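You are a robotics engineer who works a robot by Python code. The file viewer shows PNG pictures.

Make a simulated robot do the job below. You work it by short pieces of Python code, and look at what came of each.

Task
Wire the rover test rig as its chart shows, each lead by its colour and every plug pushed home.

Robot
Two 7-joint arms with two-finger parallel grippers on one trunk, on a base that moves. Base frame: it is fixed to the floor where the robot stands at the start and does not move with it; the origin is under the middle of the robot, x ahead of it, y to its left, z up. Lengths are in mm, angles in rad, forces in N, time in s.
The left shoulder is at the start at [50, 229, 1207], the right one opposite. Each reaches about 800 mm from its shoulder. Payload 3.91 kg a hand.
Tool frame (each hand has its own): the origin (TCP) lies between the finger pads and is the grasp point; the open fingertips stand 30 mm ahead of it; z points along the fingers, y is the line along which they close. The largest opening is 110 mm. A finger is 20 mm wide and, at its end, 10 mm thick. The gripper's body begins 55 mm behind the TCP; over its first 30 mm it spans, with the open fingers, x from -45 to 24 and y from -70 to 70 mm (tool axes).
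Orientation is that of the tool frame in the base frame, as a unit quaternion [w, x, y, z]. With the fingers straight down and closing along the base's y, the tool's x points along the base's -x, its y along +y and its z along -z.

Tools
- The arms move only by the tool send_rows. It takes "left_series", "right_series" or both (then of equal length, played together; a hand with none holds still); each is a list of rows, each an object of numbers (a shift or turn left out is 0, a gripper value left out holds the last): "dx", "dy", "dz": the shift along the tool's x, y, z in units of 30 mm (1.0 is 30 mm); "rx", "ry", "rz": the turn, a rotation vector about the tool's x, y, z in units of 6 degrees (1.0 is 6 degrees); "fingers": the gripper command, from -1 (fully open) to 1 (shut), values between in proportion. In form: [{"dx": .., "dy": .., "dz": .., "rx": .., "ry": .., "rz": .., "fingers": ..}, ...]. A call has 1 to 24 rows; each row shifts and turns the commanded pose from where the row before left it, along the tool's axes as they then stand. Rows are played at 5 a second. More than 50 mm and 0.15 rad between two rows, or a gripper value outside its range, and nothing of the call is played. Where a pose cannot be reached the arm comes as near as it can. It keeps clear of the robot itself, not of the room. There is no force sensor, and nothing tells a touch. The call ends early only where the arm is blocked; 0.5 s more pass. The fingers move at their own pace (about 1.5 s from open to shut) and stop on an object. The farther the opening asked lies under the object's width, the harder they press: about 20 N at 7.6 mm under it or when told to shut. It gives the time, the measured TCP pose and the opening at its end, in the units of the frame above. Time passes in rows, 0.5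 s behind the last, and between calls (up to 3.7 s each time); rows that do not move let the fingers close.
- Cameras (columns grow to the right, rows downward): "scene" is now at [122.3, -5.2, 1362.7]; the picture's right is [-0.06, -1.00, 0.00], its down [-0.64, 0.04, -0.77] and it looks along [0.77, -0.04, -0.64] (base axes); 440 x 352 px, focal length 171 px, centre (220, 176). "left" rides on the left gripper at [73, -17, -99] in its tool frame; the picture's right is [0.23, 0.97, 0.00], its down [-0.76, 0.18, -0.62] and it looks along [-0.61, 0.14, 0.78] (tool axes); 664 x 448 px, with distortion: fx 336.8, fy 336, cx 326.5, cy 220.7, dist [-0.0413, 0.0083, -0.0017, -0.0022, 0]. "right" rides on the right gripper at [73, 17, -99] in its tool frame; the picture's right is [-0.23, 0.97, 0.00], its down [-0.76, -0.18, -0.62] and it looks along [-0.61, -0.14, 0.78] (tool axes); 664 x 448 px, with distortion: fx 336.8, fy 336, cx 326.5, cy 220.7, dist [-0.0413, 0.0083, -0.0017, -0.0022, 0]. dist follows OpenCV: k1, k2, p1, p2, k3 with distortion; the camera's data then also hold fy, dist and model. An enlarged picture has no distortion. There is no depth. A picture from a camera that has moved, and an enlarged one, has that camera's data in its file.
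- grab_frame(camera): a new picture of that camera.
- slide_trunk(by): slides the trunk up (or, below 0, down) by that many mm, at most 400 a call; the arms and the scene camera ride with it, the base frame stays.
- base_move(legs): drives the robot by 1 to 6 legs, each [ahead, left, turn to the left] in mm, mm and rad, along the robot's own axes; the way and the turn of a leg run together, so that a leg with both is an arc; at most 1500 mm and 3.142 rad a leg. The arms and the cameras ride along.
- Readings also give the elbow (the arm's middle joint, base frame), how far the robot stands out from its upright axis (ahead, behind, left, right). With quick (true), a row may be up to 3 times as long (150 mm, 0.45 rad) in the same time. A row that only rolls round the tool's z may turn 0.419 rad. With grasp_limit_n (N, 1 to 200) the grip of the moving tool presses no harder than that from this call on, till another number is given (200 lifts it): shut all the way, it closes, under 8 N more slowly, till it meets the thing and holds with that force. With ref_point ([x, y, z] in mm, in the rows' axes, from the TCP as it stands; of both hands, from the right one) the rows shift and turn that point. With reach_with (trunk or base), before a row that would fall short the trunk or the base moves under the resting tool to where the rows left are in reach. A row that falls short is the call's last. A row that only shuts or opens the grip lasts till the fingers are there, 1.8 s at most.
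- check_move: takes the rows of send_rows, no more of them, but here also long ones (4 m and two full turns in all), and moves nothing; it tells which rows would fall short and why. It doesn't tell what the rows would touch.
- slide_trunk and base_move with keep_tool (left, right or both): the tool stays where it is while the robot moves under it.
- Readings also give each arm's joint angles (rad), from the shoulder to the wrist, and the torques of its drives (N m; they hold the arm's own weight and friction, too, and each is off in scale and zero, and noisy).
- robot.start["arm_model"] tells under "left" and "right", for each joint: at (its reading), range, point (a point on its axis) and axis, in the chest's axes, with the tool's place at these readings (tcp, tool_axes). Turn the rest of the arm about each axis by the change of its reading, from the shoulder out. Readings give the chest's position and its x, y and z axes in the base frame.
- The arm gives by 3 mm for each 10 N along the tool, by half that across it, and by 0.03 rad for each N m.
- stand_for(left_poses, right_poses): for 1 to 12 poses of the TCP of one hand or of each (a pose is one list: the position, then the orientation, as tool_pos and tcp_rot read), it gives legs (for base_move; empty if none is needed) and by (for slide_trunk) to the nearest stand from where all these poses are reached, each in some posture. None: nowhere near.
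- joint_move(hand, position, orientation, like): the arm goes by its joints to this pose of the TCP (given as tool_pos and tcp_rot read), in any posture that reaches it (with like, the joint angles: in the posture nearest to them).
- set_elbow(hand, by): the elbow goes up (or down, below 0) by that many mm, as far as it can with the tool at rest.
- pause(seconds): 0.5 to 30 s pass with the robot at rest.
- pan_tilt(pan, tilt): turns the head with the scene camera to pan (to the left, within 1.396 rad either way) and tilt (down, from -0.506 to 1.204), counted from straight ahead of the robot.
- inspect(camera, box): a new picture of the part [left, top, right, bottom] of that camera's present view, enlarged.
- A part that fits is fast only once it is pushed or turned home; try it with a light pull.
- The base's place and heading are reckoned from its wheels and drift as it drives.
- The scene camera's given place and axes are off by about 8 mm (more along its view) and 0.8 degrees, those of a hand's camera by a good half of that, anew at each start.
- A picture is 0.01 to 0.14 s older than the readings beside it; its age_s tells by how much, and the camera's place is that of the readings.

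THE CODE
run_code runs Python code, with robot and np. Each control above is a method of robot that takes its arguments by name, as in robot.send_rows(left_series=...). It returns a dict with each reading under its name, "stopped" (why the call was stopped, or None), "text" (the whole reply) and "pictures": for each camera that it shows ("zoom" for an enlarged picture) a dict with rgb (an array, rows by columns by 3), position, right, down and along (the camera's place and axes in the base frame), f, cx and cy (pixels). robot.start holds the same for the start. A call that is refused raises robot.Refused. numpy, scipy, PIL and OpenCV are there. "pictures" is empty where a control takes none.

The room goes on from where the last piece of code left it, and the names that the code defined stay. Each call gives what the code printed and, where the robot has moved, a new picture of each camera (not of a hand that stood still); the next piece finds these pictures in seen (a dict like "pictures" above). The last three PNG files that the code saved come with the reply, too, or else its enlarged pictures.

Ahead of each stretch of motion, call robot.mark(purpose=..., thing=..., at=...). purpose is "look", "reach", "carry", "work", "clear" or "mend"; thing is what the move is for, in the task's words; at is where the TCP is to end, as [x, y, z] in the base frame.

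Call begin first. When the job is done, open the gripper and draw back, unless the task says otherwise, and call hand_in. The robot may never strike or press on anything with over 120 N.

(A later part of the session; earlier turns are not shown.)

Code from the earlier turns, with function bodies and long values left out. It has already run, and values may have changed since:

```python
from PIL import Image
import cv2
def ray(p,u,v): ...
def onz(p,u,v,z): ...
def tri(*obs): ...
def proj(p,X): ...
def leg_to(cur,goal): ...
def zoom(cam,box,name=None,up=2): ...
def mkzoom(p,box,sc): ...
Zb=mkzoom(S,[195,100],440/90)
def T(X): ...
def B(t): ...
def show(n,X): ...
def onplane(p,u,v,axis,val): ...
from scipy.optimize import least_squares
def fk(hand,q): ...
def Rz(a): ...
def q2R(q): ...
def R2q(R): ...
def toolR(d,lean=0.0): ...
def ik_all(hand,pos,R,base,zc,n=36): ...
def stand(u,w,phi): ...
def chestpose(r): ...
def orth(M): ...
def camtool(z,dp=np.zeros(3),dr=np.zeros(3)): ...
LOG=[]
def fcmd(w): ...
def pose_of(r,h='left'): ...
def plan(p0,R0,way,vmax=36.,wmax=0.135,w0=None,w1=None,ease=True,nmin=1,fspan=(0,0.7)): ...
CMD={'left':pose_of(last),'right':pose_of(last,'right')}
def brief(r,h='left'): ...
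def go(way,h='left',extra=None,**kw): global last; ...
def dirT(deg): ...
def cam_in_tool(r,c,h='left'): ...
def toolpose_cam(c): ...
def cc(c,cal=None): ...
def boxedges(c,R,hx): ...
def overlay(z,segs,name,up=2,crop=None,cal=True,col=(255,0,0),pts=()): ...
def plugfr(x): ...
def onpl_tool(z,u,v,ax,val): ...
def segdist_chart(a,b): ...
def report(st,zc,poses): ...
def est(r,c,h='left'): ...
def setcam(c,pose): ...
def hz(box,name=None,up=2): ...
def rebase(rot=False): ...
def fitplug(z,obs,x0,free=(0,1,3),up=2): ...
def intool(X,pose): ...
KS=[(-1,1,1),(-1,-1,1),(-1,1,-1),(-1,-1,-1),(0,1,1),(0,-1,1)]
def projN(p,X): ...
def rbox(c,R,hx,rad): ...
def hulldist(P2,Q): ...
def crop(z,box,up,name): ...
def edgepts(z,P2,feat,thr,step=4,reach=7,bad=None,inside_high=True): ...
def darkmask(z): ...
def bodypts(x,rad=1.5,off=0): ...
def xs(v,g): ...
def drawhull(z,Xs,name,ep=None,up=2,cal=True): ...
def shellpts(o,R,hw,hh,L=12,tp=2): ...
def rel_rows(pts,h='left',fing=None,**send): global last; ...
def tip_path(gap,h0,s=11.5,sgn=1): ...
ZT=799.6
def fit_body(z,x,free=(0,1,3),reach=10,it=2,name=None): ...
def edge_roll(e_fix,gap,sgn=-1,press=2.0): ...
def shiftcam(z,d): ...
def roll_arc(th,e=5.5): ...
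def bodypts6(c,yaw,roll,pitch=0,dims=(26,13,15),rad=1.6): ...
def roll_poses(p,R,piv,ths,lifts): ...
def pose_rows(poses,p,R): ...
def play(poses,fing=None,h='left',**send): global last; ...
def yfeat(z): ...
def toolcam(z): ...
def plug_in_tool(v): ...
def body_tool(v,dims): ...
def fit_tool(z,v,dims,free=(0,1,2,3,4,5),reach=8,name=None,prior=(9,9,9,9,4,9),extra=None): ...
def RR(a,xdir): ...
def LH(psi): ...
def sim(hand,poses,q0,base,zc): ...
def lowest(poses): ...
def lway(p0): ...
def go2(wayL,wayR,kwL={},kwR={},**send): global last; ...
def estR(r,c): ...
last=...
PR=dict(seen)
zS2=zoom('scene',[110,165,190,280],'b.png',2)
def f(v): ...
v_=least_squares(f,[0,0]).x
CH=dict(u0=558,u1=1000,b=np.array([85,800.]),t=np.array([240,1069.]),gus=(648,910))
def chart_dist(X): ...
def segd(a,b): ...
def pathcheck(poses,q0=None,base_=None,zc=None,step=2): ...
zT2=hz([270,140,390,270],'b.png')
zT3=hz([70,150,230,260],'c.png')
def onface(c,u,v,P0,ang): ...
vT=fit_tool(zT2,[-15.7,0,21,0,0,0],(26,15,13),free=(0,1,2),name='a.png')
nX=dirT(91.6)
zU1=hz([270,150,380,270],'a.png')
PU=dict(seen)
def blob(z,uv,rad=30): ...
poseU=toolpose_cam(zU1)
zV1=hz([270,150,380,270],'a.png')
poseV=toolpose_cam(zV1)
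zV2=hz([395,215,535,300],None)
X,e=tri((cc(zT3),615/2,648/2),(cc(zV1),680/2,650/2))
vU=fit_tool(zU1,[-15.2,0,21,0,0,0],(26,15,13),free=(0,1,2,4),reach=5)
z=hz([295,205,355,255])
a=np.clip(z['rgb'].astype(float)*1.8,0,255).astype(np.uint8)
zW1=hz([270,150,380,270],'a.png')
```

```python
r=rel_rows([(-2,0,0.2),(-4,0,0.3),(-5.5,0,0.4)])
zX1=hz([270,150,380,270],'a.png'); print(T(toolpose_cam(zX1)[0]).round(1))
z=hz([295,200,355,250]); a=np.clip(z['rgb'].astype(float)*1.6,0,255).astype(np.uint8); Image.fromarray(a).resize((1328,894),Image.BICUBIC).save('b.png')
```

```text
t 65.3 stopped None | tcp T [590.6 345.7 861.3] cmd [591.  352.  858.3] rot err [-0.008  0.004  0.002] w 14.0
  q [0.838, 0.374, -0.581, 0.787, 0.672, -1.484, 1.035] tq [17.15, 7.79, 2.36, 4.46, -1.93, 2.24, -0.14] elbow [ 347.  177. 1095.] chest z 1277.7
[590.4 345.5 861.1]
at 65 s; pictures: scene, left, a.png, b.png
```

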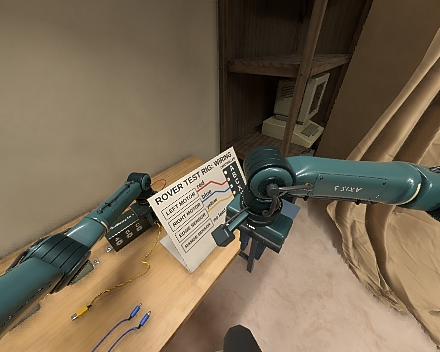

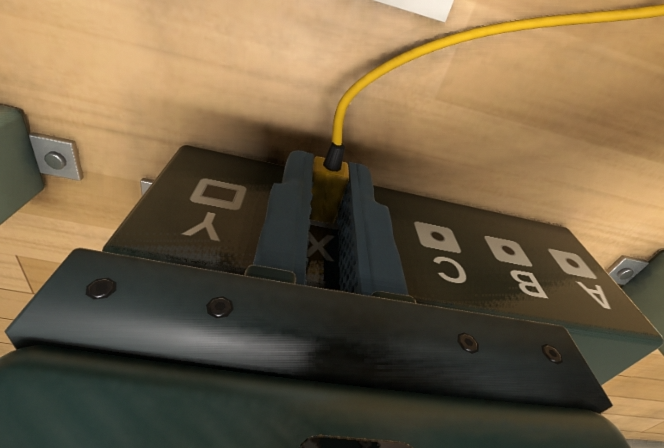

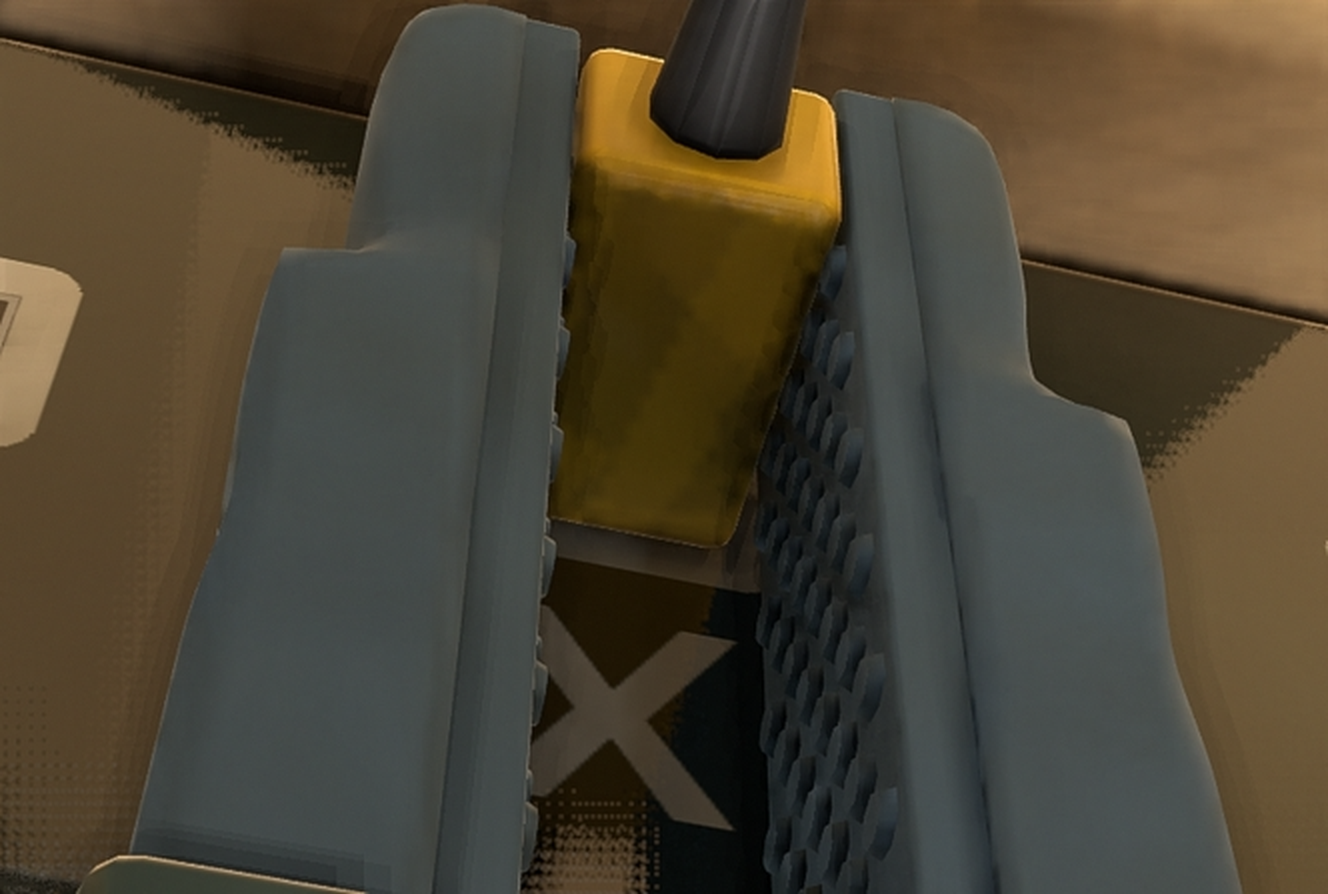

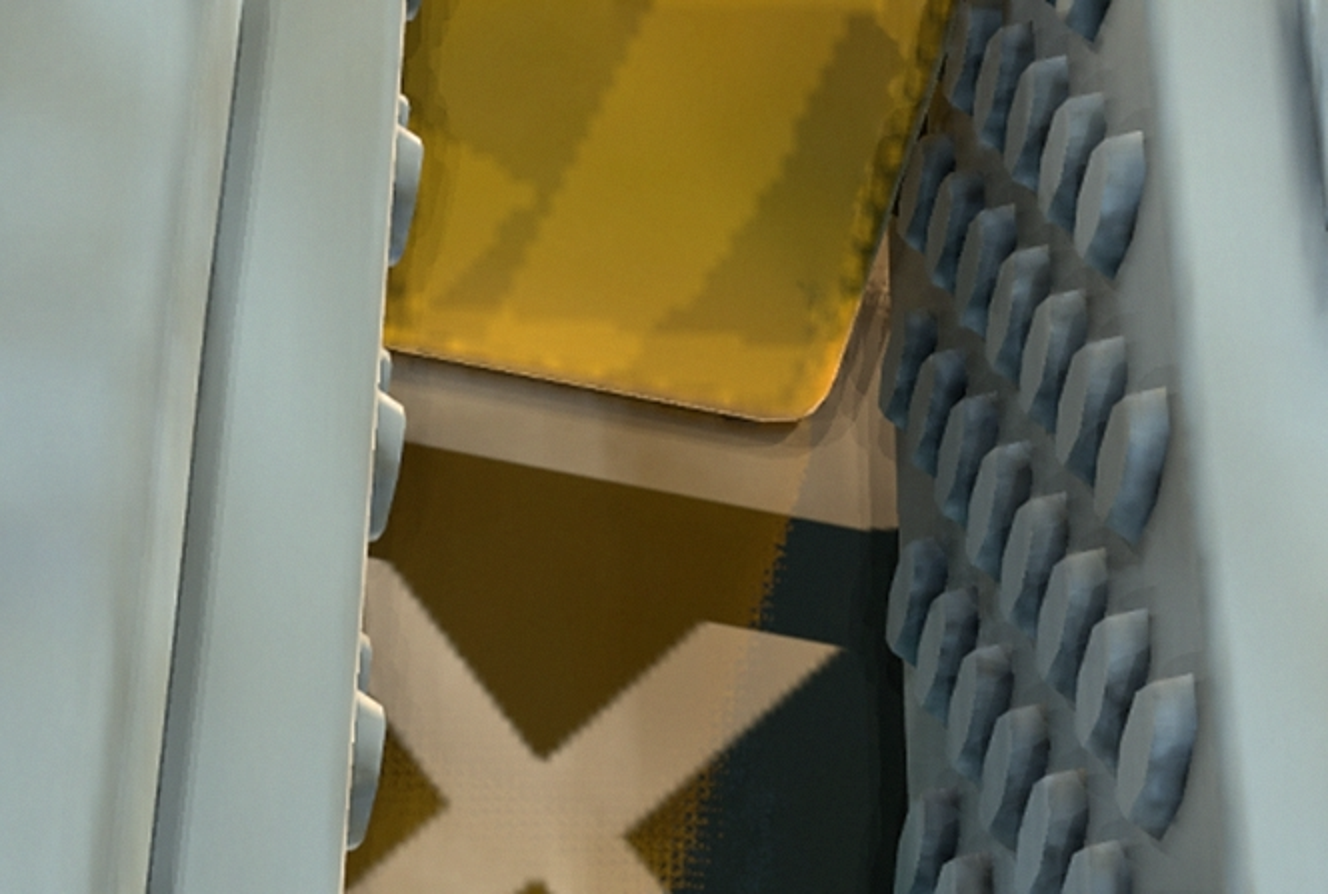

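```python
def track(za,zb,box):
    """shift (px) of a patch between two zooms of the same box"""
    a=cv2.cvtColor(za['rgb'],cv2.COLOR_RGB2GRAY).astype(np.float32); b=cv2.cvtColor(zb['rgb'],cv2.COLOR_RGB2GRAY).astype(np.float32)
    t=a[box[1]:box[3],box[0]:box[2]]; m=cv2.matchTemplate(b,t,cv2.TM_CCOEFF_NORMED); _,sc,_,loc=cv2.minMaxLoc(m); return loc[0]-box[0],loc[1]-box[1],round(sc,2)
r=rel_rows([(-1.5,0,0),(-3,0,0)])
zX2=hz([270,150,380,270],'a.png',1); print(T(toolpose_cam(zX2)[0]).round(1),'letter',track(zX1,zX2,(275,310,372,420)),'plug',track(zX1,zX2,(290,20,415,110)))
r=rel_rows([(4,0,-0.5),(8,0,-1.2),(11,0,-1.8),(12,0,-2)])
zX3=hz([270,150,380,270],'b.png',1); print(T(toolpose_cam(zX3)[0]).round(1),'letter',track(zX1,zX3,(275,310,372,420)),'plug',track(zX1,zX3,(290,20,415,110)))
```

```text
t 65.8 stopped None | tcp T [590.6 345.9 861.4] cmd [590.9 355.  858.3] rot err [-0.012  0.006  0.002] w 14.1
  q [0.843, 0.372, -0.581, 0.777, 0.674, -1.484, 1.028] tq [17.92, 9.7, 2.93, 4.4, -2.49, 2.85, -0.2] elbow [ 348.  178. 1094.] chest z 1277.7
[590.2 345.3 861.4] letter (1, -1, 0.98) plug (0, 0, 0.99)
t 66.6 stopped None | tcp T [590.5 345.5 861.1] cmd [591.2 343.  860.3] rot err [ 0.004 -0.002  0.001] w 14.0
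  q [0.82, 0.384, -0.579, 0.831, 0.661, -1.489, 1.054] tq [14.38, 2.92, 1.98, 6.3, 0.0, -0.33, 0.06] elbow [ 342.  180. 1091.] chest z 1277.5
[590.2 345.6 861.1] letter (-1, 1, 0.96) plug (0, 0, 0.99)
at 67 s; pictures: scene, a.png, b.png
```

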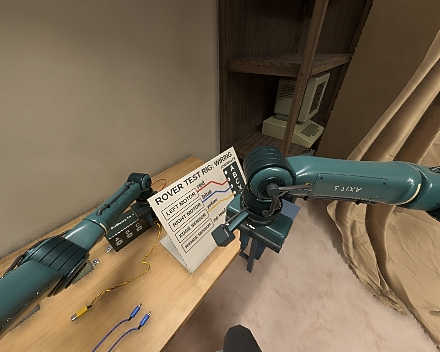

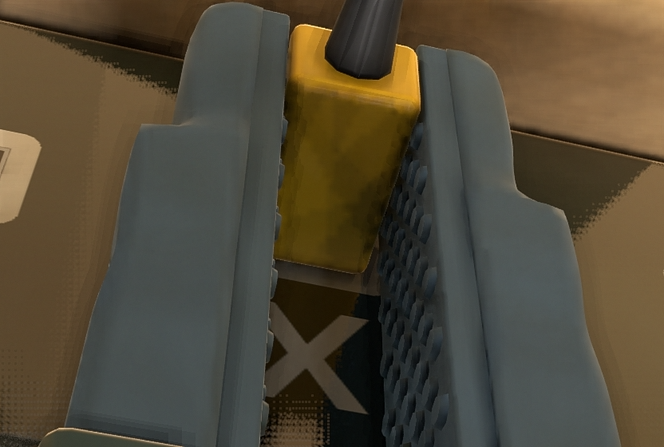

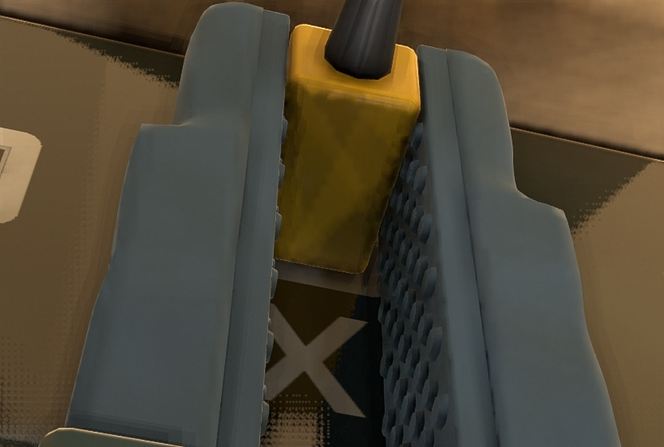

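```python
zY1=zoom('scene',[55,290,115,338],'a.png',2); zY2=zoom('scene',[95,235,185,345],'b.png',2)
```

```text
at 67 s; pictures: a.png, b.png
```

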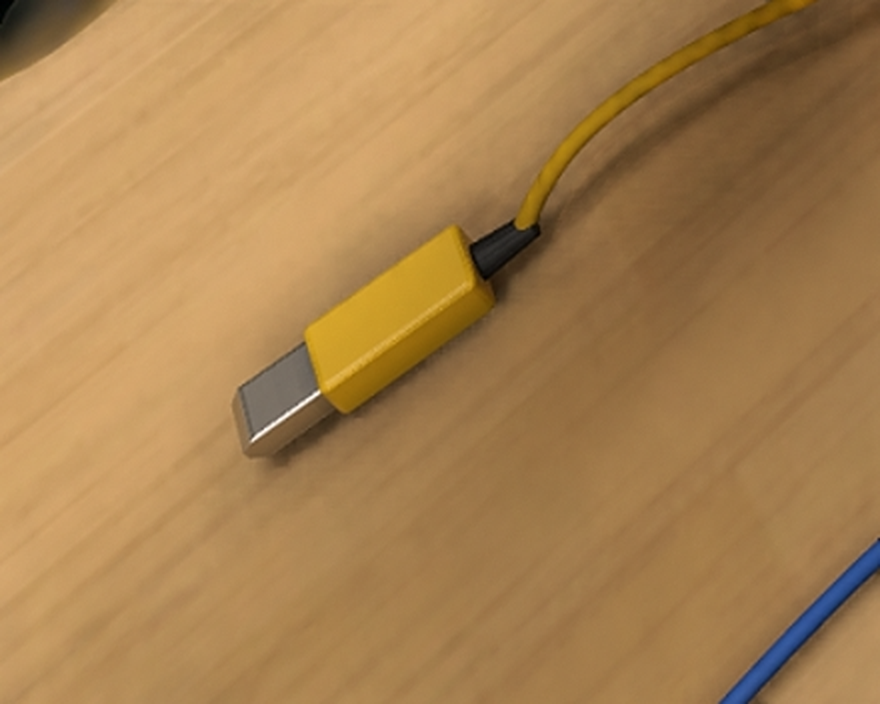

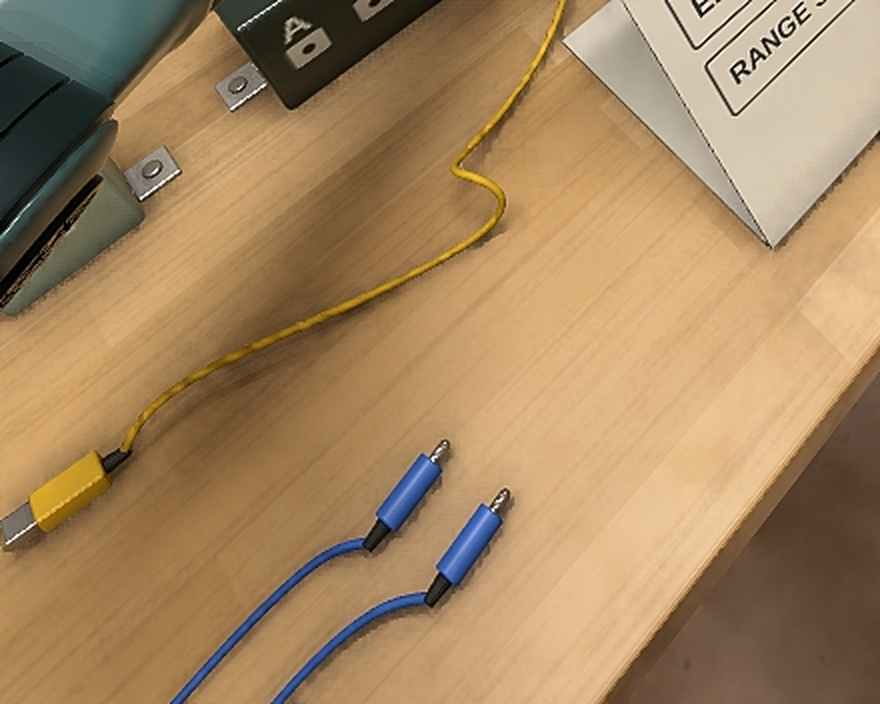

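```python
def scorr(z): return shiftcam(z,v_[0]*zS2['right']+v_[1]*zS2['down'])
P=np.array([T(onz(scorr(zY1),u/2,v/2,ZT+13)) for u,v in [(303,333),(328,397),(456,225),(478,283)]]); print(P.round(1))
fr=P[:2].mean(0); rr=P[2:].mean(0); yaw2=np.degrees(np.arctan2(*(fr-rr)[1::-1])); print(fr,yaw2)
for n,uv in dict(b2tip=(448,440),b2boot=(368,548),b1tip=(508,489),b1boot=(428,604)).items(): show(n,onz(scorr(zY2),uv[0]/2,uv[1]/2,ZT+7))
pX=CMD['left'][0]
robot.mark(purpose='clear',thing='yellow plug in X',at=(pX+[0,0,25]).round().tolist())
r=rel_rows([(-2.3,0,0),(-2.3,0,0),(-2.3,0,0)],fing=[None,fcmd(26),None])
rebase(rot=True); p0,R0=CMD['left']
Rg=toolR(dirT(yaw2)); hov=B([fr[0],fr[1],ZT+30+36])-16*dirT(yaw2)
way=[(p0+[0,0,24]-3*nX,R0),(B([500,330,890]),R0),(B([380,290,890]),toolR(dirT(125))),(hov,Rg)]
rows,poses=plan(p0,R0,way); pathcheck(poses); print(robot.check_move(left_series=rows)['text'])
```

```text
[[266.2 251.5 812.6]
 [266.3 236.  812.6]
 [292.6 248.7 812.6]
 [292.2 234.3 812.6]]
[266.28483109 243.73654162 812.6       ] 175.06306583564623
b2tip [404. 130. 807.]
b2boot [360. 119. 807.]
b1tip [413.  91. 807.]
b1boot [368.  81. 807.]
t 67.5 stopped None | tcp T [590.4 345.3 863. ] cmd [591.2 345.3 860.3] rot err [ 0.005 -0.004  0.001] w 26.0
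  q [0.822, 0.384, -0.579, 0.829, 0.661, -1.491, 1.054] tq [14.05, 2.7, 1.65, 5.55, 0.06, 0.1, -0.09] elbow [ 341.  175. 1093.] chest z 1279.1
0 [590. 343. 885.] hand 26 low 55 wrist 103 fore 71 upper 231 elb [ 335.  184. 1094.] [ 0.8  0.4 -0.6  0.9  0.7 -1.6  1.1]
2 [528. 336. 890.] hand 26 low 60 wrist 100 fore 99 upper 297 elb [ 265.  189. 1075.] [ 0.6  0.6 -0.5  1.2  0.7 -1.6  1.1]
4 [460. 317. 890.] hand 41 low 60 wrist 125 fore 125 upper 369 elb [ 193.  179. 1065.] [ 0.4  0.7 -0.4  1.5  0.8 -1.7  1.3]
6 [403. 298. 890.] hand 73 low 60 wrist 165 fore 165 upper 421 elb [ 137.  160. 1062.] [ 0.2  0.8 -0.2  1.7  0.8 -1.7  1.6]
8 [360. 283. 889.] hand 102 low 60 wrist 202 fore 202 upper 450 elb [  99.  136. 1061.] [-0.1  0.8 -0.   1.8  0.8 -1.7  1.9]
10 [325. 267. 884.] hand 132 low 54 wrist 235 fore 235 upper 466 elb [  72.  105. 1056.] [-0.2  0.8  0.1  1.9  0.8 -1.7  2.1]
12 [297. 252. 874.] hand 157 low 45 wrist 262 fore 262 upper 475 elb [  57.   72. 1047.] [-0.4  0.7  0.2  2.   0.7 -1.7  2.3]
14 [282. 242. 866.] hand 171 low 36 wrist 276 fore 276 upper 478 elb [  54.   48. 1039.] [-0.4  0.6  0.3  2.   0.7 -1.7  2.4]
every row is in reach
at 68 s; pictures: scene, left
```

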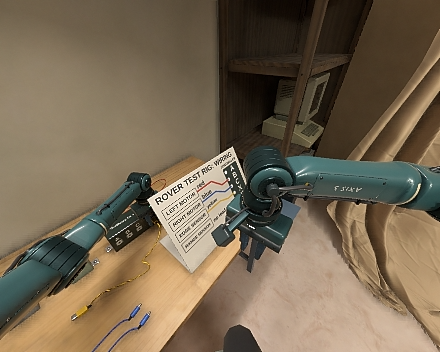

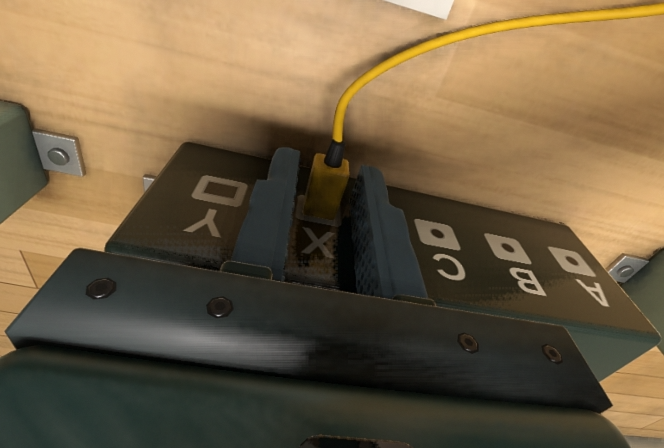

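```python
def flow(pre,way,fing_pre=None,h='left',**kw):
    """a few explicit poses, then a smooth path, in one go"""
    global last
    send=kw.pop('send',{})
    rows=pose_rows(pre,*CMD[h]) if pre else []
    if fing_pre:
        for row,f_ in zip(rows,fing_pre):
            if f_ is not None: row['fingers']=f_
    r2,p2=plan(*(pre[-1] if pre else CMD[h]),way,**kw); rows+=r2; poses=list(pre)+p2
    if len(rows)<=24:
        chk=robot.check_move(**{h+'_series':rows})['text']
        if 'every row' not in chk: print(chk); return None
    for i in range(0,len(rows),24):
        r=robot.send_rows(**{h+'_series':rows[i:i+24]},**send); CMD[h]=poses[min(i+24,len(rows))-1]; last=r; LOG.append(r)
        if r['stopped']: print(r['text']); break
    brief(r,h); return r
robot.mark(purpose='reach',thing='yellow lead, second plug',at=(hov-[0,0,33]).round().tolist())
r=flow([(p0+[0,0,14]-1*nX,R0),(p0+[0,0,27]-3*nX,R0)],way[1:],w0=26,w1=30)
zZ1=hz([250,95,410,225],'a.png')
```

```text
t 71.4 stopped None | tcp T [278.8 241.2 865.1] cmd [282.2 242.4 865.6] rot err [-0.002 -0.002  0.002] w 29.1
  q [-0.456, 0.709, 0.265, 1.997, 0.75, -1.604, 2.477] tq [2.65, 6.93, 2.88, 5.25, 0.13, 0.02, -0.14] elbow [  37.   64. 1061.] chest z 1275.7
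at 71 s; pictures: scene, left, a.png
```

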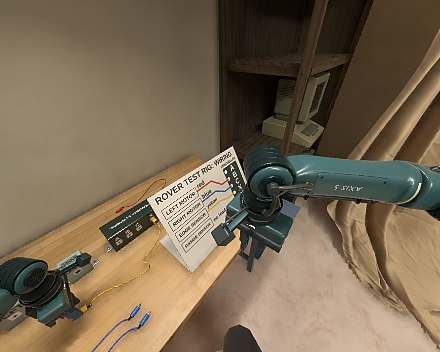

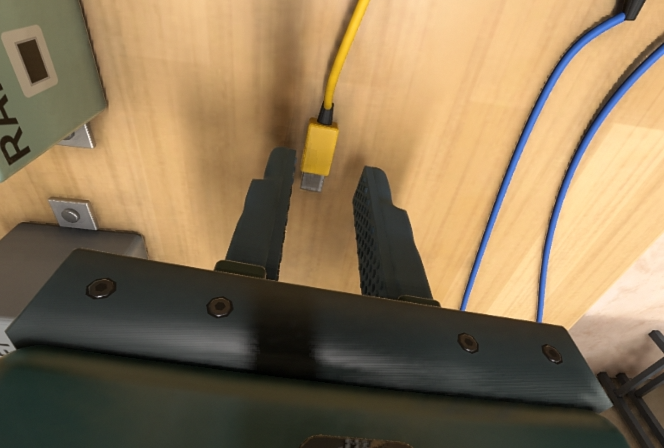

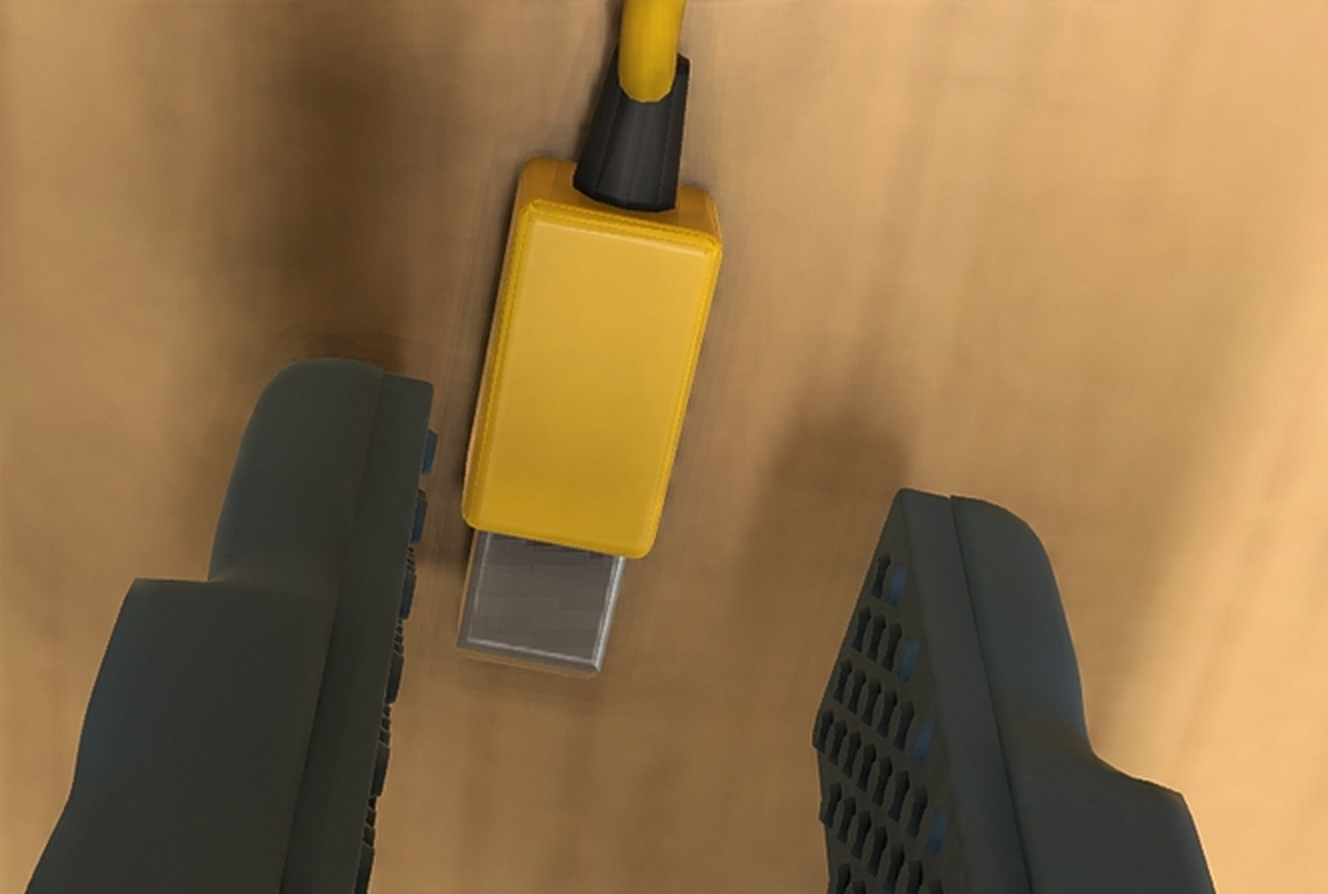

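```python
x0=fitplug(zZ1,list(zip(KS,[(724,243),(524,195),(714,190),(526,150),(649,562),(461,521)])),[266,243,ZT+6.5,176,26,15,13])
x2b=fit_body(zZ1,x0,reach=6); fit_body(zZ1,x2b,free=(0,1,2,3),reach=5)
rebase(rot=True)
a2=dirT(x2b[3]); Rg=toolR(a2); tg=B([x2b[0],x2b[1],ZT+32.0])-16.5*a2
r=flow([],[(tg+[0,0,14],Rg),(tg,Rg)],vmax=16)
r=rel_rows([(0,0,0)],fing=[1.0])
zZ2=hz([270,140,390,270]); v2=fit_tool(zZ2,[-16.5,0,25.5,0,0,0],(26,15,13),free=(0,1,2),name='a.png'); print(T(toolpose_cam(zZ2)[0]).round(1))
```

```text
[267.9 246.  806.1 176.8  26.   15.   13. ] res [ 1.3  3.6 -3.   6.   4.  -5.3 -0.1 -6.  -0.4 -0.4 -1.8  2.2]
plug [267.2 245.9 806.1 177.1  26.   15.   13. ] n 127 res 0.86 in tool [-13.28  -3.41  58.5 ] [-0.999  0.033 -0.002]
plug [266.9 245.9 805.4 177.   26.   15.   13. ] n 125 res 0.79 in tool [-13.63  -3.35  59.2 ] [-1.     0.031 -0.002]
t 72.5 stopped None | tcp T [285.3 245.9 831.8] cmd [283.7 245.1 831.6] rot err [ 0.     0.    -0.001] w 29.1
  q [-0.405, 0.67, 0.197, 1.89, 0.693, -1.536, 2.47] tq [2.86, 7.12, 2.76, 5.66, -0.01, 0.2, -0.06] elbow [  50.   64. 1047.] chest z 1275.7
t 73.3 stopped None | tcp T [285.4 245.9 831.9] cmd [283.7 245.1 831.6] rot err [ 0.     0.    -0.001] w 14.1
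  q [-0.405, 0.67, 0.197, 1.89, 0.693, -1.536, 2.47] tq [3.05, 7.21, 2.83, 5.49, 0.04, 0.1, -0.06] elbow [  50.   64. 1047.] chest z 1275.7
in tool [-16.74  -0.33  23.2    0.     0.     0.  ] 110 res 0.99
[285.4 245.9 831.5]
at 73 s; pictures: scene, left, a.png
```

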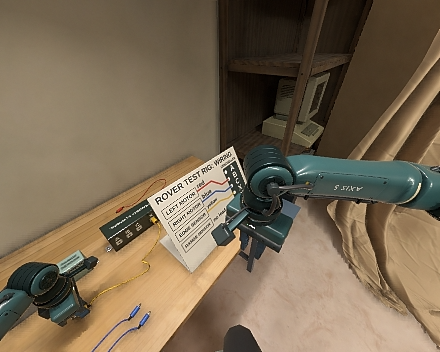

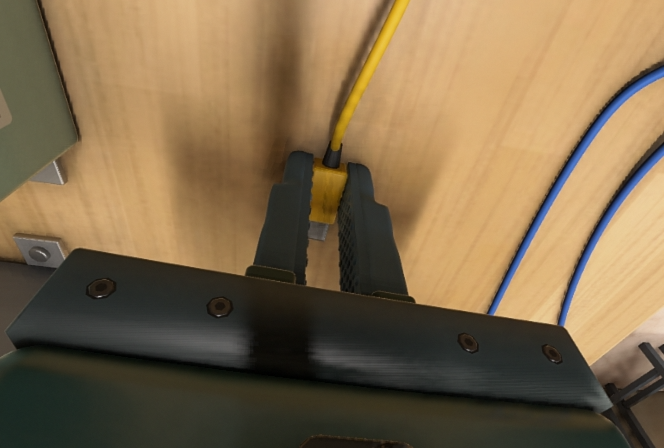

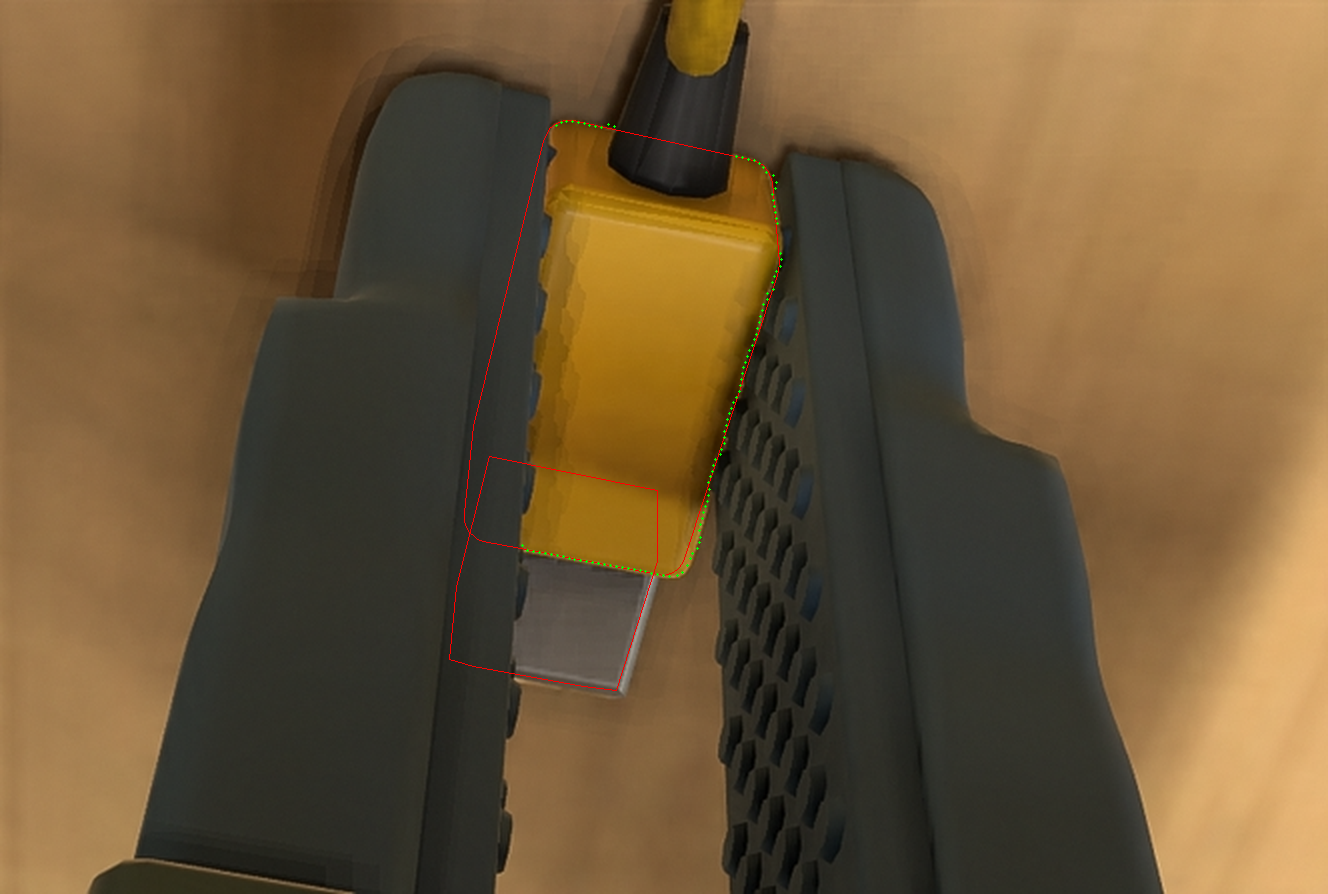

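```python
def fit_y(z,v,shell,free=(0,1,2,4),Ls=None,rear=None,name=None,tablez=None):
    v=np.array(v,float); c=toolcam(z); dims=(26,15,13); free=list(free)
    ep=edgepts(z,projN(c,body_tool(v,dims)),yfeat(z),0.45,bad=darkmask(z),reach=6,step=3)
    def f(u):
        y=v.copy(); y[free]=u[:-1]; o,R=plug_in_tool(y); L=u[-1]
        out=[hulldist(projN(c,body_tool(y,dims)),ep)*0.5,(proj(c,o+R@[L,5.8,3.9])-np.array(shell)/2)*2]
        if Ls: out.append([(L-Ls)*10])
        if tablez: out.append([(body_tool(y,dims)[:,2].max()-tablez)*4])
        return np.concatenate(out)
    r_=least_squares(f,np.r_[v[free],10.8],loss='soft_l1'); v[free]=r_.x[:-1]; o,R=plug_in_tool(v)
    print(v.round(2),'Ls',r_.x[-1].round(2),'axis',R[:,0].round(3),'tip',(o+R[:,0]*12).round(2),'lowest',body_tool(v,dims)[:,2].max().round(1),'cost',round(r_.cost,1))
    if name: drawhull(c,[body_tool(v,dims),shellpts(o,R,6,4,r_.x[-1]+2)],name,ep,cal=False)
    return v
fit_y(zU1,vU,(660,664),free=(0,1,2)); fit_y(zT2,vT,(627,682),free=(0,1,2)); fit_y(zT2,vT,(627,682))
fit_y(zZ2,v2,(625,696)); fit_y(zZ2,v2,(625,696),Ls=11); v2=fit_y(zZ2,v2,(625,696),Ls=11,tablez=31.9,name='a.png')
# where the right-hand boxes are, from the first head view, tied to the controller as the hand camera found it
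for n,uv in dict(ctrl_bot_fl=(182,299),edge_bot_fl=(226,173),rm_bot_fl=(240,128),base_bl=(271,250),gus1=(288,217),gus2=(303,134),base_br=(300,111)).items(): show(n,onz(Zb,*uv,812))
show('edge bracket',onz(cc(setcam(PU['left'],poseU)),63,186,ZT+5)); show('edge fl bottom',onz(cc(setcam(PU['left'],poseU)),33,139,ZT)); show('ctrl fr',onz(cc(setcam(PU['left'],poseU)),184,174,ZT))
```

```text
[-14.93  -0.21  20.94   0.    -0.94   0.  ] Ls 10.88 axis [-1.     0.    -0.016] tip [-26.93  -0.21  20.74] lowest 27.8 cost 10.6
[-14.69  -0.2   20.91   0.     0.     0.  ] Ls 11.21 axis [-1.  0.  0.] tip [-26.69  -0.2   20.91] lowest 27.4 cost 17.9
[-14.96  -0.12  20.96   0.    -2.11   0.  ] Ls 10.78 axis [-0.999  0.    -0.037] tip [-26.96  -0.12  20.52] lowest 28.4 cost 15.9
[-17.35   0.05  22.68   0.    -9.36   0.  ] Ls 10.69 axis [-0.987  0.    -0.163] tip [-29.19   0.05  20.73] lowest 33.1 cost 11.9
[-17.44   0.06  23.     0.    -8.14   0.  ] Ls 10.96 axis [-0.99   0.    -0.142] tip [-29.32   0.06  21.3 ] lowest 32.9 cost 12.5
[-17.12  -0.06  22.61   0.    -7.32   0.  ] Ls 10.99 axis [-0.992  0.    -0.127] tip [-29.02  -0.06  21.08] lowest 32.2 cost 14.1
ctrl_bot_fl [450. 349. 812.]
edge_bot_fl [774. 352. 812.]
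rm_bot_fl [933. 356. 812.]
base_bl [582. 264. 812.]
gus1 [670. 253. 812.]
gus2 [936. 258. 812.]
base_br [1024.  271.  812.]
edge bracket [728. 388. 805.]
edge fl bottom [741. 365. 800.]
ctrl fr [663. 365. 800.]
at 73 s; pictures: a.png
```

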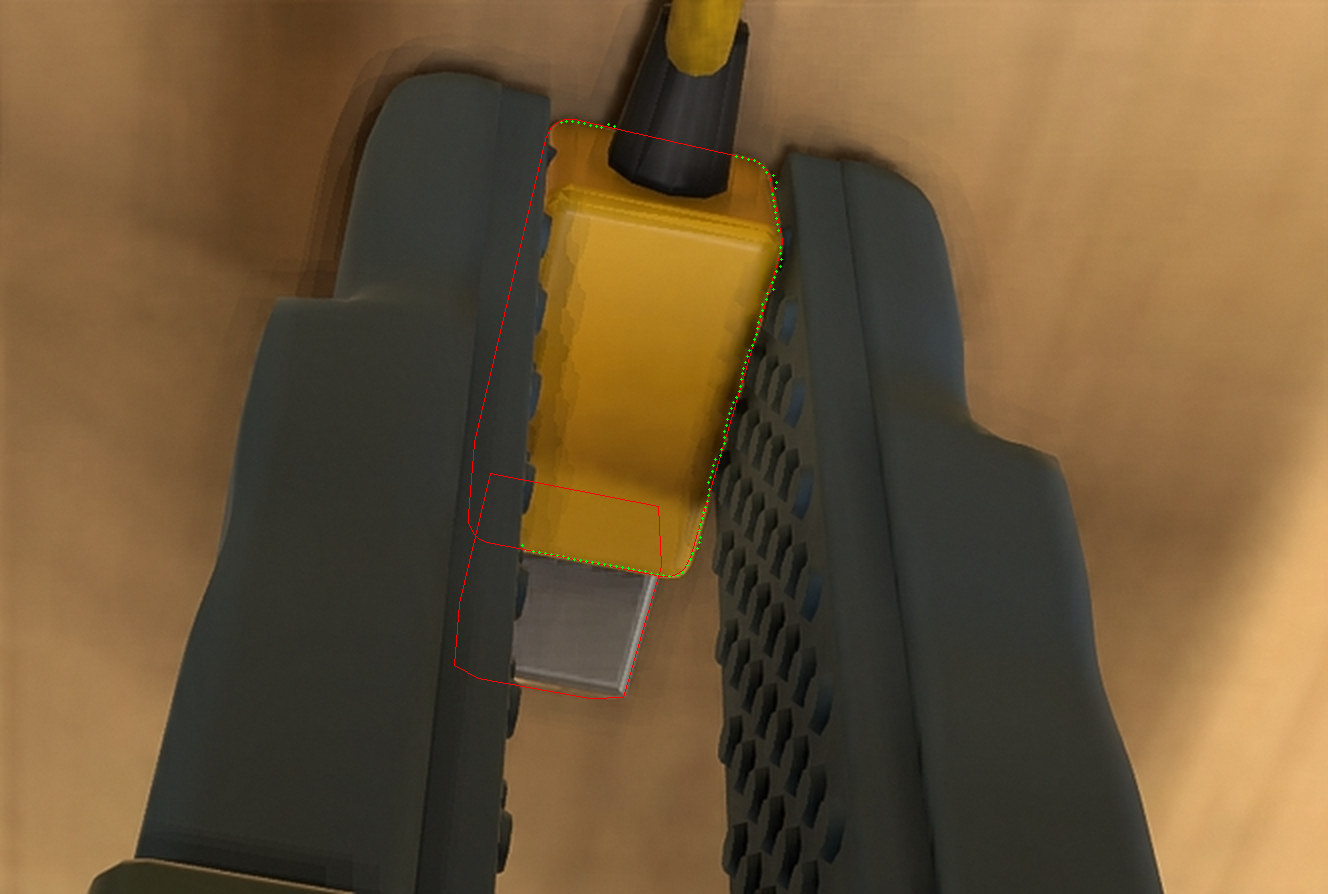

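```python
bx,by,bh=last['robot x, y, heading']; Rb=Rz(bh); ob=np.array([bx,by,0])
pr,Rr=pose_of(last,'right')
def probe(phi,z,cx=0):
    d=Rb@np.array([np.cos(phi),np.sin(phi),0]); Rt=toolR(Rb@np.array([1.,0,0]))
    c=ob+Rb@np.array([cx,0,0])
    Rt=toolR(-d)
    poses=[(ob+Rb@[380,-280,950],toolR(Rb@Rz(-0.9)@np.array([1.,0,0]))),(c+d*380+[0,0,z],Rt)]+[(c+d*r_+[0,0,z],Rt) for r_ in range(340,-20,-20)]
    return robot.check_move(right_series=pose_rows(poses,pr,Rr))['text']
def probe2(phi,z,cx=0):
    d=Rb@np.array([np.cos(phi),np.sin(phi),0]); c=ob+Rb@np.array([cx,0,0])
    Rt=toolR(Rb@np.array([1.,0,0]))
    poses=[(ob+Rb@[380,-250,950],Rt),(c+d*380+[0,0,z],Rt)]+[(c+d*r_+[0,0,z],Rt) for r_ in range(340,-20,-20)]
    return robot.check_move(right_series=pose_rows(poses,pr,Rr))['text']
for phi in (0,-0.8,-1.57):
    print(phi,probe2(phi,720)[:330])
cR=PR['right']
for uv in [(262,158),(305,150),(110,300),(185,295)]:
    X=onz(cR,*uv,60); print(uv,(Rb.T@(X-ob)).round())
Image.fromarray(PR['right']['rgb']).resize((1328,896),Image.LANCZOS).save('a.png')
```

```text
0 right hand would fall short: row 10, 11, 12, 13, 14, 15, 16, 17, 18, 19, 20 (row 10: the arm would meet the robot's body; short by 8.0 mm and 0.0 rad; no clear posture reaches the last pose from here; it does with the base 200.0 mm ahead and 0.0 to the left; with reach_with the robot looks for a place from which the rows are in 
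-0.8 right hand would fall short: row 7, 8, 9, 10, 11, 12, 13, 14, 15, 16, 17, 18, 19, 20 (row 7: the arm would meet the robot's body; short by 19.0 mm and 0.0 rad; no clear posture reaches the last pose from here; it does with the base 200.0 mm ahead and 0.0 to the left; with reach_with the robot looks for a place from which the row
-1.57 right hand would fall short: row 5, 6, 7, 8, 9, 10, 11, 12, 13, 14, 15, 16, 17, 18, 19, 20 (row 5: joint 1, 5, 7 at its end (1 is at the shoulder); short by 20.0 mm and 0.0 rad; no clear posture reaches the last pose from here; it does with the base 200.0 mm ahead and 0.0 to the left; with reach_with the robot looks for a place 
(262, 158) [-177.  -14.   60.]
(305, 150) [ -50. -103.   60.]
(110, 300) [-1353.    64.    60.]
(185, 295) [-1045.  -191.    60.]
at 73 s; pictures: scene, a.png
```

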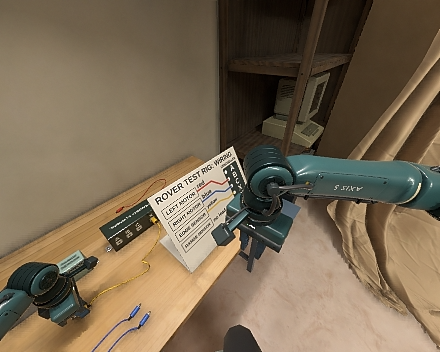

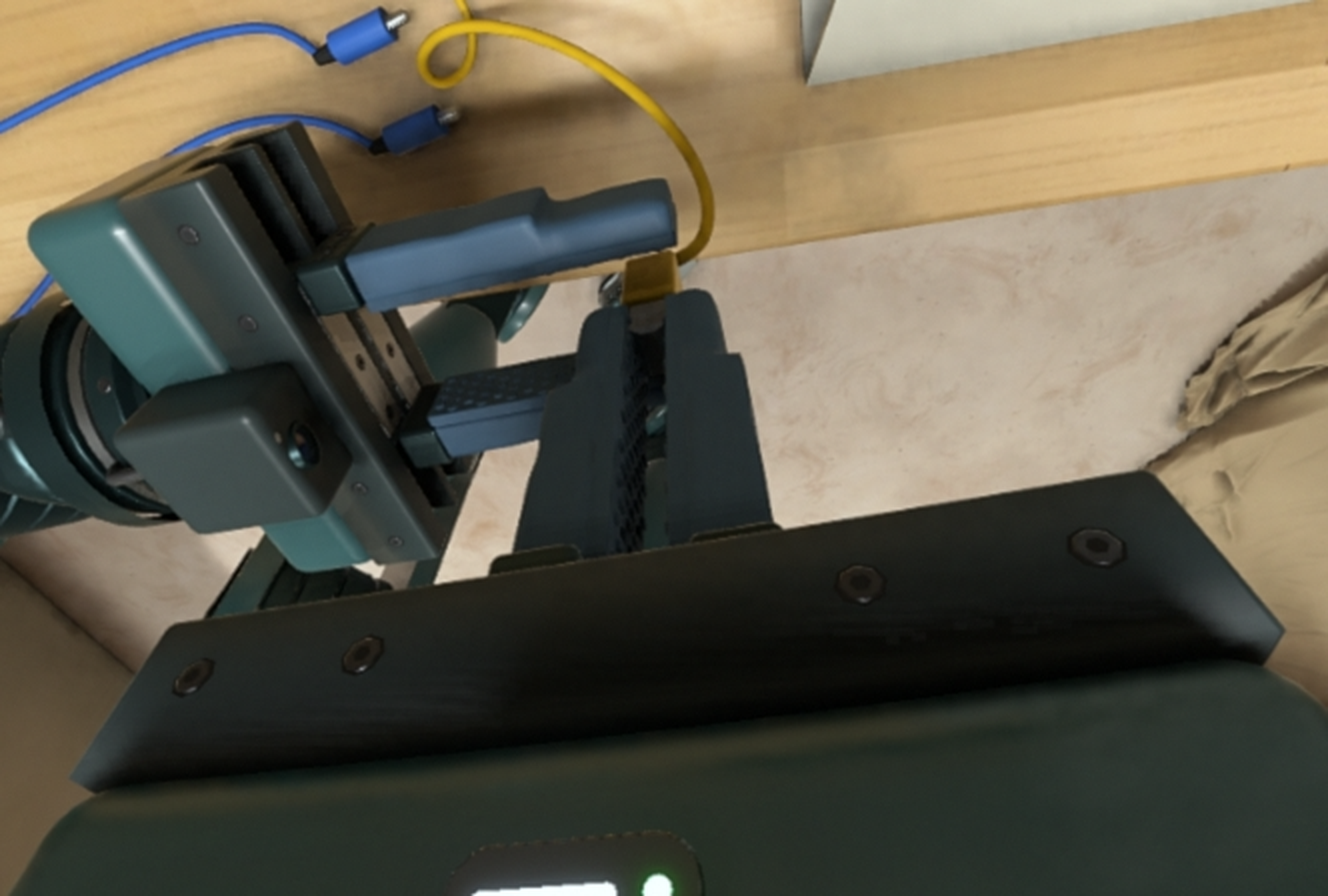

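```python
CH['gus']=(641,897); CH['u1']=985
def report2(st,zc,poses):
    b=stand(*st); Rb=Rz(b[2]); sh=Rb@np.array([50,229,0])+[b[0],b[1],zc]; print('stand',st,zc,'shoulder',T(sh).round())
    for nm,pos,R in poses:
        res=ik_all('left',B(pos),R,b,zc)
        print('  ',nm,[(s[0],round(min(segd(s[2],s[3]),999)),round(segd(sh,s[2]))) for s in res if s[0]%30==0 or len(res)<5], res[len(res)//2][1].round(1) if res else None)
PS=(('edge',[773,333,862],toolR(nX,0.113)),('RM',[935,338,865],toolR(nX)),('C',[530,327,865],toolR(nX)),('LM',[167,320,865],toolR(nX)),('blue',[385,122,832],toolR(dirT(15))),('red',[530,557,832],toolR(dirT(196))))
for st,zc in (((620,-215,58),1276),((560,-205,75),1276)):
    report2(st,zc,PS)
```

```text
stand (620, -215, 58) 1276 shoulder [ 541.    6. 1276.]
   edge [(0, 1, 75), (30, 2, 38), (60, 23, 62), (90, 90, 118), (120, 108, 183)] [ 0.5  1.  -0.7  1.5  1.2 -1.4  1.3]
   RM [(0, 2, 74), (30, 0, 38), (60, 34, 38), (90, 75, 98), (120, 85, 153)] [ 1.   0.6 -1.2  1.   1.2 -1.3  1.4]
   C [(0, 24, 124), (30, 63, 184), (60, 79, 239), (90, 87, 254)] [-0.6  0.6  0.6  1.9  0.8 -1.6  0.8]
   LM [(30, 252, 241), (60, 318, 281), (90, 351, 298)] [-0.8  0.5  1.4  1.1  0.9 -1.5 -0.3]
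   blue [] None
   red [(0, 59, 59), (30, 72, 72), (60, 90, 89), (90, 107, 106), (120, 121, 119), (150, 128, 126), (180, 94, 93)] [ 0.6  1.  -0.8  0.4  1.5 -1.1  2. ]
stand (560, -205, 75) 1276 shoulder [ 549.   29. 1276.]
   edge [(0, 1, 67), (30, 2, 34), (60, 37, 67), (90, 100, 125), (120, 113, 188)] [-0.1  1.  -0.1  1.6  1.1 -1.4  1.4]
   RM [(0, 3, 60), (30, 2, 16), (60, 38, 38), (90, 87, 109), (120, 93, 167)] [ 0.8  0.8 -0.9  1.1  1.1 -1.3  1.5]
   C [(0, 20, 122), (30, 62, 181), (60, 79, 231), (90, 88, 246)] [-0.6  0.2  1.   2.   0.6 -1.7  0.6]
   LM [] None
   blue [] None
   red [] None
at 73 s; pictures: none, as the robot has not moved
```

```python
st2=stand(610,-212,60); cur=last['robot x, y, heading']
LEAN=np.radians(6.5); RE=toolR(nX,LEAN)
def before_drive(p,R,cur,goal):
    M=Rz(cur[2]-goal[2]); return M@(p-[goal[0],goal[1],0])+[cur[0],cur[1],0],M@R
pr_,Rr_=before_drive(B([600,385,935]),RE,cur,st2); print(T(pr_).round())
rebase(rot=True); p0,R0=CMD['left']
way=[(p0+[0,0,45],toolR(dirT(165))),(B([262,280,920]),toolR(dirT(130),0.06)),(pr_,Rr_)]
robot.mark(purpose='carry',thing='yellow plug to the edge sensor',at=B([773,340,862]).round().tolist())
r=flow([(p0+[0,0,8],R0)],way)
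res=ik_all('left',pr_,Rr_,cur,last['chest position'][2]); print([(s[0],round(s[2][2])) for s in res])
```

```text
[235. 336. 935.]
t 76.2 stopped None | tcp T [234.  336.8 935.2] cmd [234.7 336.4 935. ] rot err [0.002 0.005 0.003] w 14.1
  q [-0.527, 1.119, 0.422, 1.719, 1.26, -1.548, 1.031] tq [3.26, 9.95, 4.4, 3.29, 0.1, 0.06, -0.18] elbow [  15.  145. 1154.] chest z 1276.2
[(45, 1053), (60, 1095), (75, 1145), (90, 1197), (105, 1249)]
at 76 s; pictures: scene, left
```

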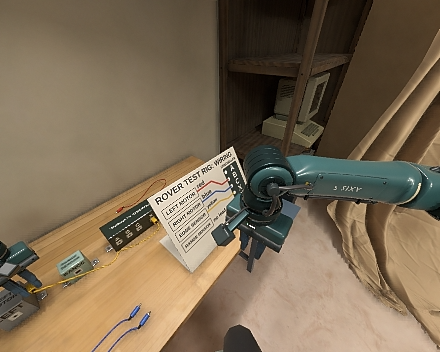

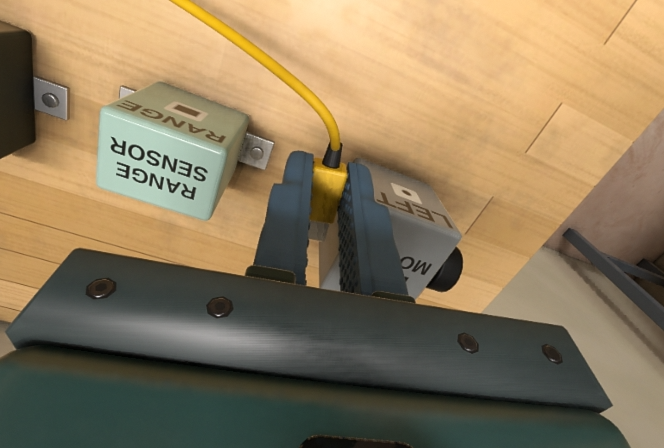

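```python
zLM=hz([340,140,490,300],None); PLM=dict(seen)
def edge_way(Ps): 
    pre=Ps-nX*0-RE@np.array([-17.1,0,22.8])-nX*(13+8)
    return [(B([700,380,935]),RE),(B([760,352,928]),toolR(nX,0.2)),(pre+[0,0,32]+2*nX,toolR(nX,0.2)),(pre+[0,0,6],RE)]
Pe=B([773.5,365,839.6])
rows,poses=plan(B([600,385,935]),RE,edge_way(Pe),vmax=30)
for s in (None,90,105):
    q=last['left_joint angles'] if s is None else [x for x in res if x[0]==s][0][1].tolist()
    print('swivel',s); pathcheck(poses,q,st2,1276,step=1 if s==90 else 3)
```

```text
swivel None
0 [615. 387. 935.] hand 51 low 104 wrist 177 fore 129 upper 198 elb [ 367.  241. 1157.] [-0.4  1.1  0.3  1.7  1.3 -1.5  1.1]
3 [702. 380. 935.] hand 44 low 104 wrist 171 fore 91 upper 130 elb [ 436.  260. 1120.] [ 0.1  1.  -0.1  1.6  1.1 -1.7  1.2]
6 [770. 338. 913.] hand 23 low 82 wrist 139 fore 40 upper 64 elb [ 496.  252. 1084.] [ 0.3  0.8 -0.3  1.5  1.1 -1.7  1.2]
8 [774. 330. 870.] hand 32 low 40 wrist 112 fore 23 upper 63 elb [ 495.  240. 1070.] [ 0.3  0.8 -0.3  1.5  0.9 -1.6  1.3]
swivel 90
0 [615. 387. 935.] hand 51 low 104 wrist 177 fore 147 upper 219 elb [ 367.  261. 1208.] [-0.6  1.3  0.3  1.7  1.4 -1.4  1.1]
1 [645. 388. 935.] hand 52 low 104 wrist 178 fore 137 upper 196 elb [ 387.  267. 1186.] [-0.3  1.3  0.   1.7  1.4 -1.4  1.1]
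2 [674. 385. 935.] hand 49 low 104 wrist 175 fore 121 upper 169 elb [ 409.  269. 1160.] [-0.   1.2 -0.1  1.6  1.3 -1.5  1.2]
3 [702. 380. 935.] hand 44 low 104 wrist 171 fore 105 upper 144 elb [ 432.  270. 1141.] [ 0.1  1.1 -0.2  1.6  1.2 -1.6  1.2]
4 [732. 370. 933.] hand 39 low 103 wrist 167 fore 87 upper 114 elb [ 459.  269. 1122.] [ 0.3  1.  -0.3  1.6  1.2 -1.7  1.2]
5 [757. 355. 929.] hand 30 low 98 wrist 158 fore 70 upper 89 elb [ 482.  267. 1109.] [ 0.3  1.  -0.3  1.5  1.2 -1.7  1.2]
6 [770. 338. 913.] hand 23 low 82 wrist 139 fore 54 upper 75 elb [ 491.  261. 1098.] [ 0.3  0.9 -0.3  1.5  1.1 -1.7  1.3]
7 [775. 330. 885.] hand 28 low 55 wrist 121 fore 40 upper 68 elb [ 493.  254. 1087.] [ 0.3  0.9 -0.4  1.5  1.1 -1.6  1.3]
8 [774. 330. 870.] hand 32 low 40 wrist 112 fore 33 upper 68 elb [ 492.  250. 1083.] [ 0.3  0.9 -0.4  1.5  1.  -1.6  1.3]
swivel 105
0 [615. 387. 935.] hand 51 low 104 wrist 177 fore 161 upper 237 elb [ 379.  277. 1257.] [-1.2  1.5  0.7  1.7  1.6 -1.2  1.1]
3 [702. 380. 935.] hand 44 low 104 wrist 171 fore 169 upper 233 elb [ 473.  314. 1299.] [-1.2  1.9  0.5  1.6  1.8 -1.   1.2]
6 [770. 338. 913.] hand 23 low 82 wrist 139 fore 139 upper 257 elb [ 621.  302. 1350.] [-1.2  2.4  0.1  1.5  2.6 -0.6  1. ]
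8 [774. 330. 870.] hand 32 low 40 wrist 102 fore 102 upper 265 elb [ 655.  287. 1360.] [-1.2  2.5 -0.   1.7  2.6 -0.3  1. ]
at 76 s; pictures: 180_zoom.png
```

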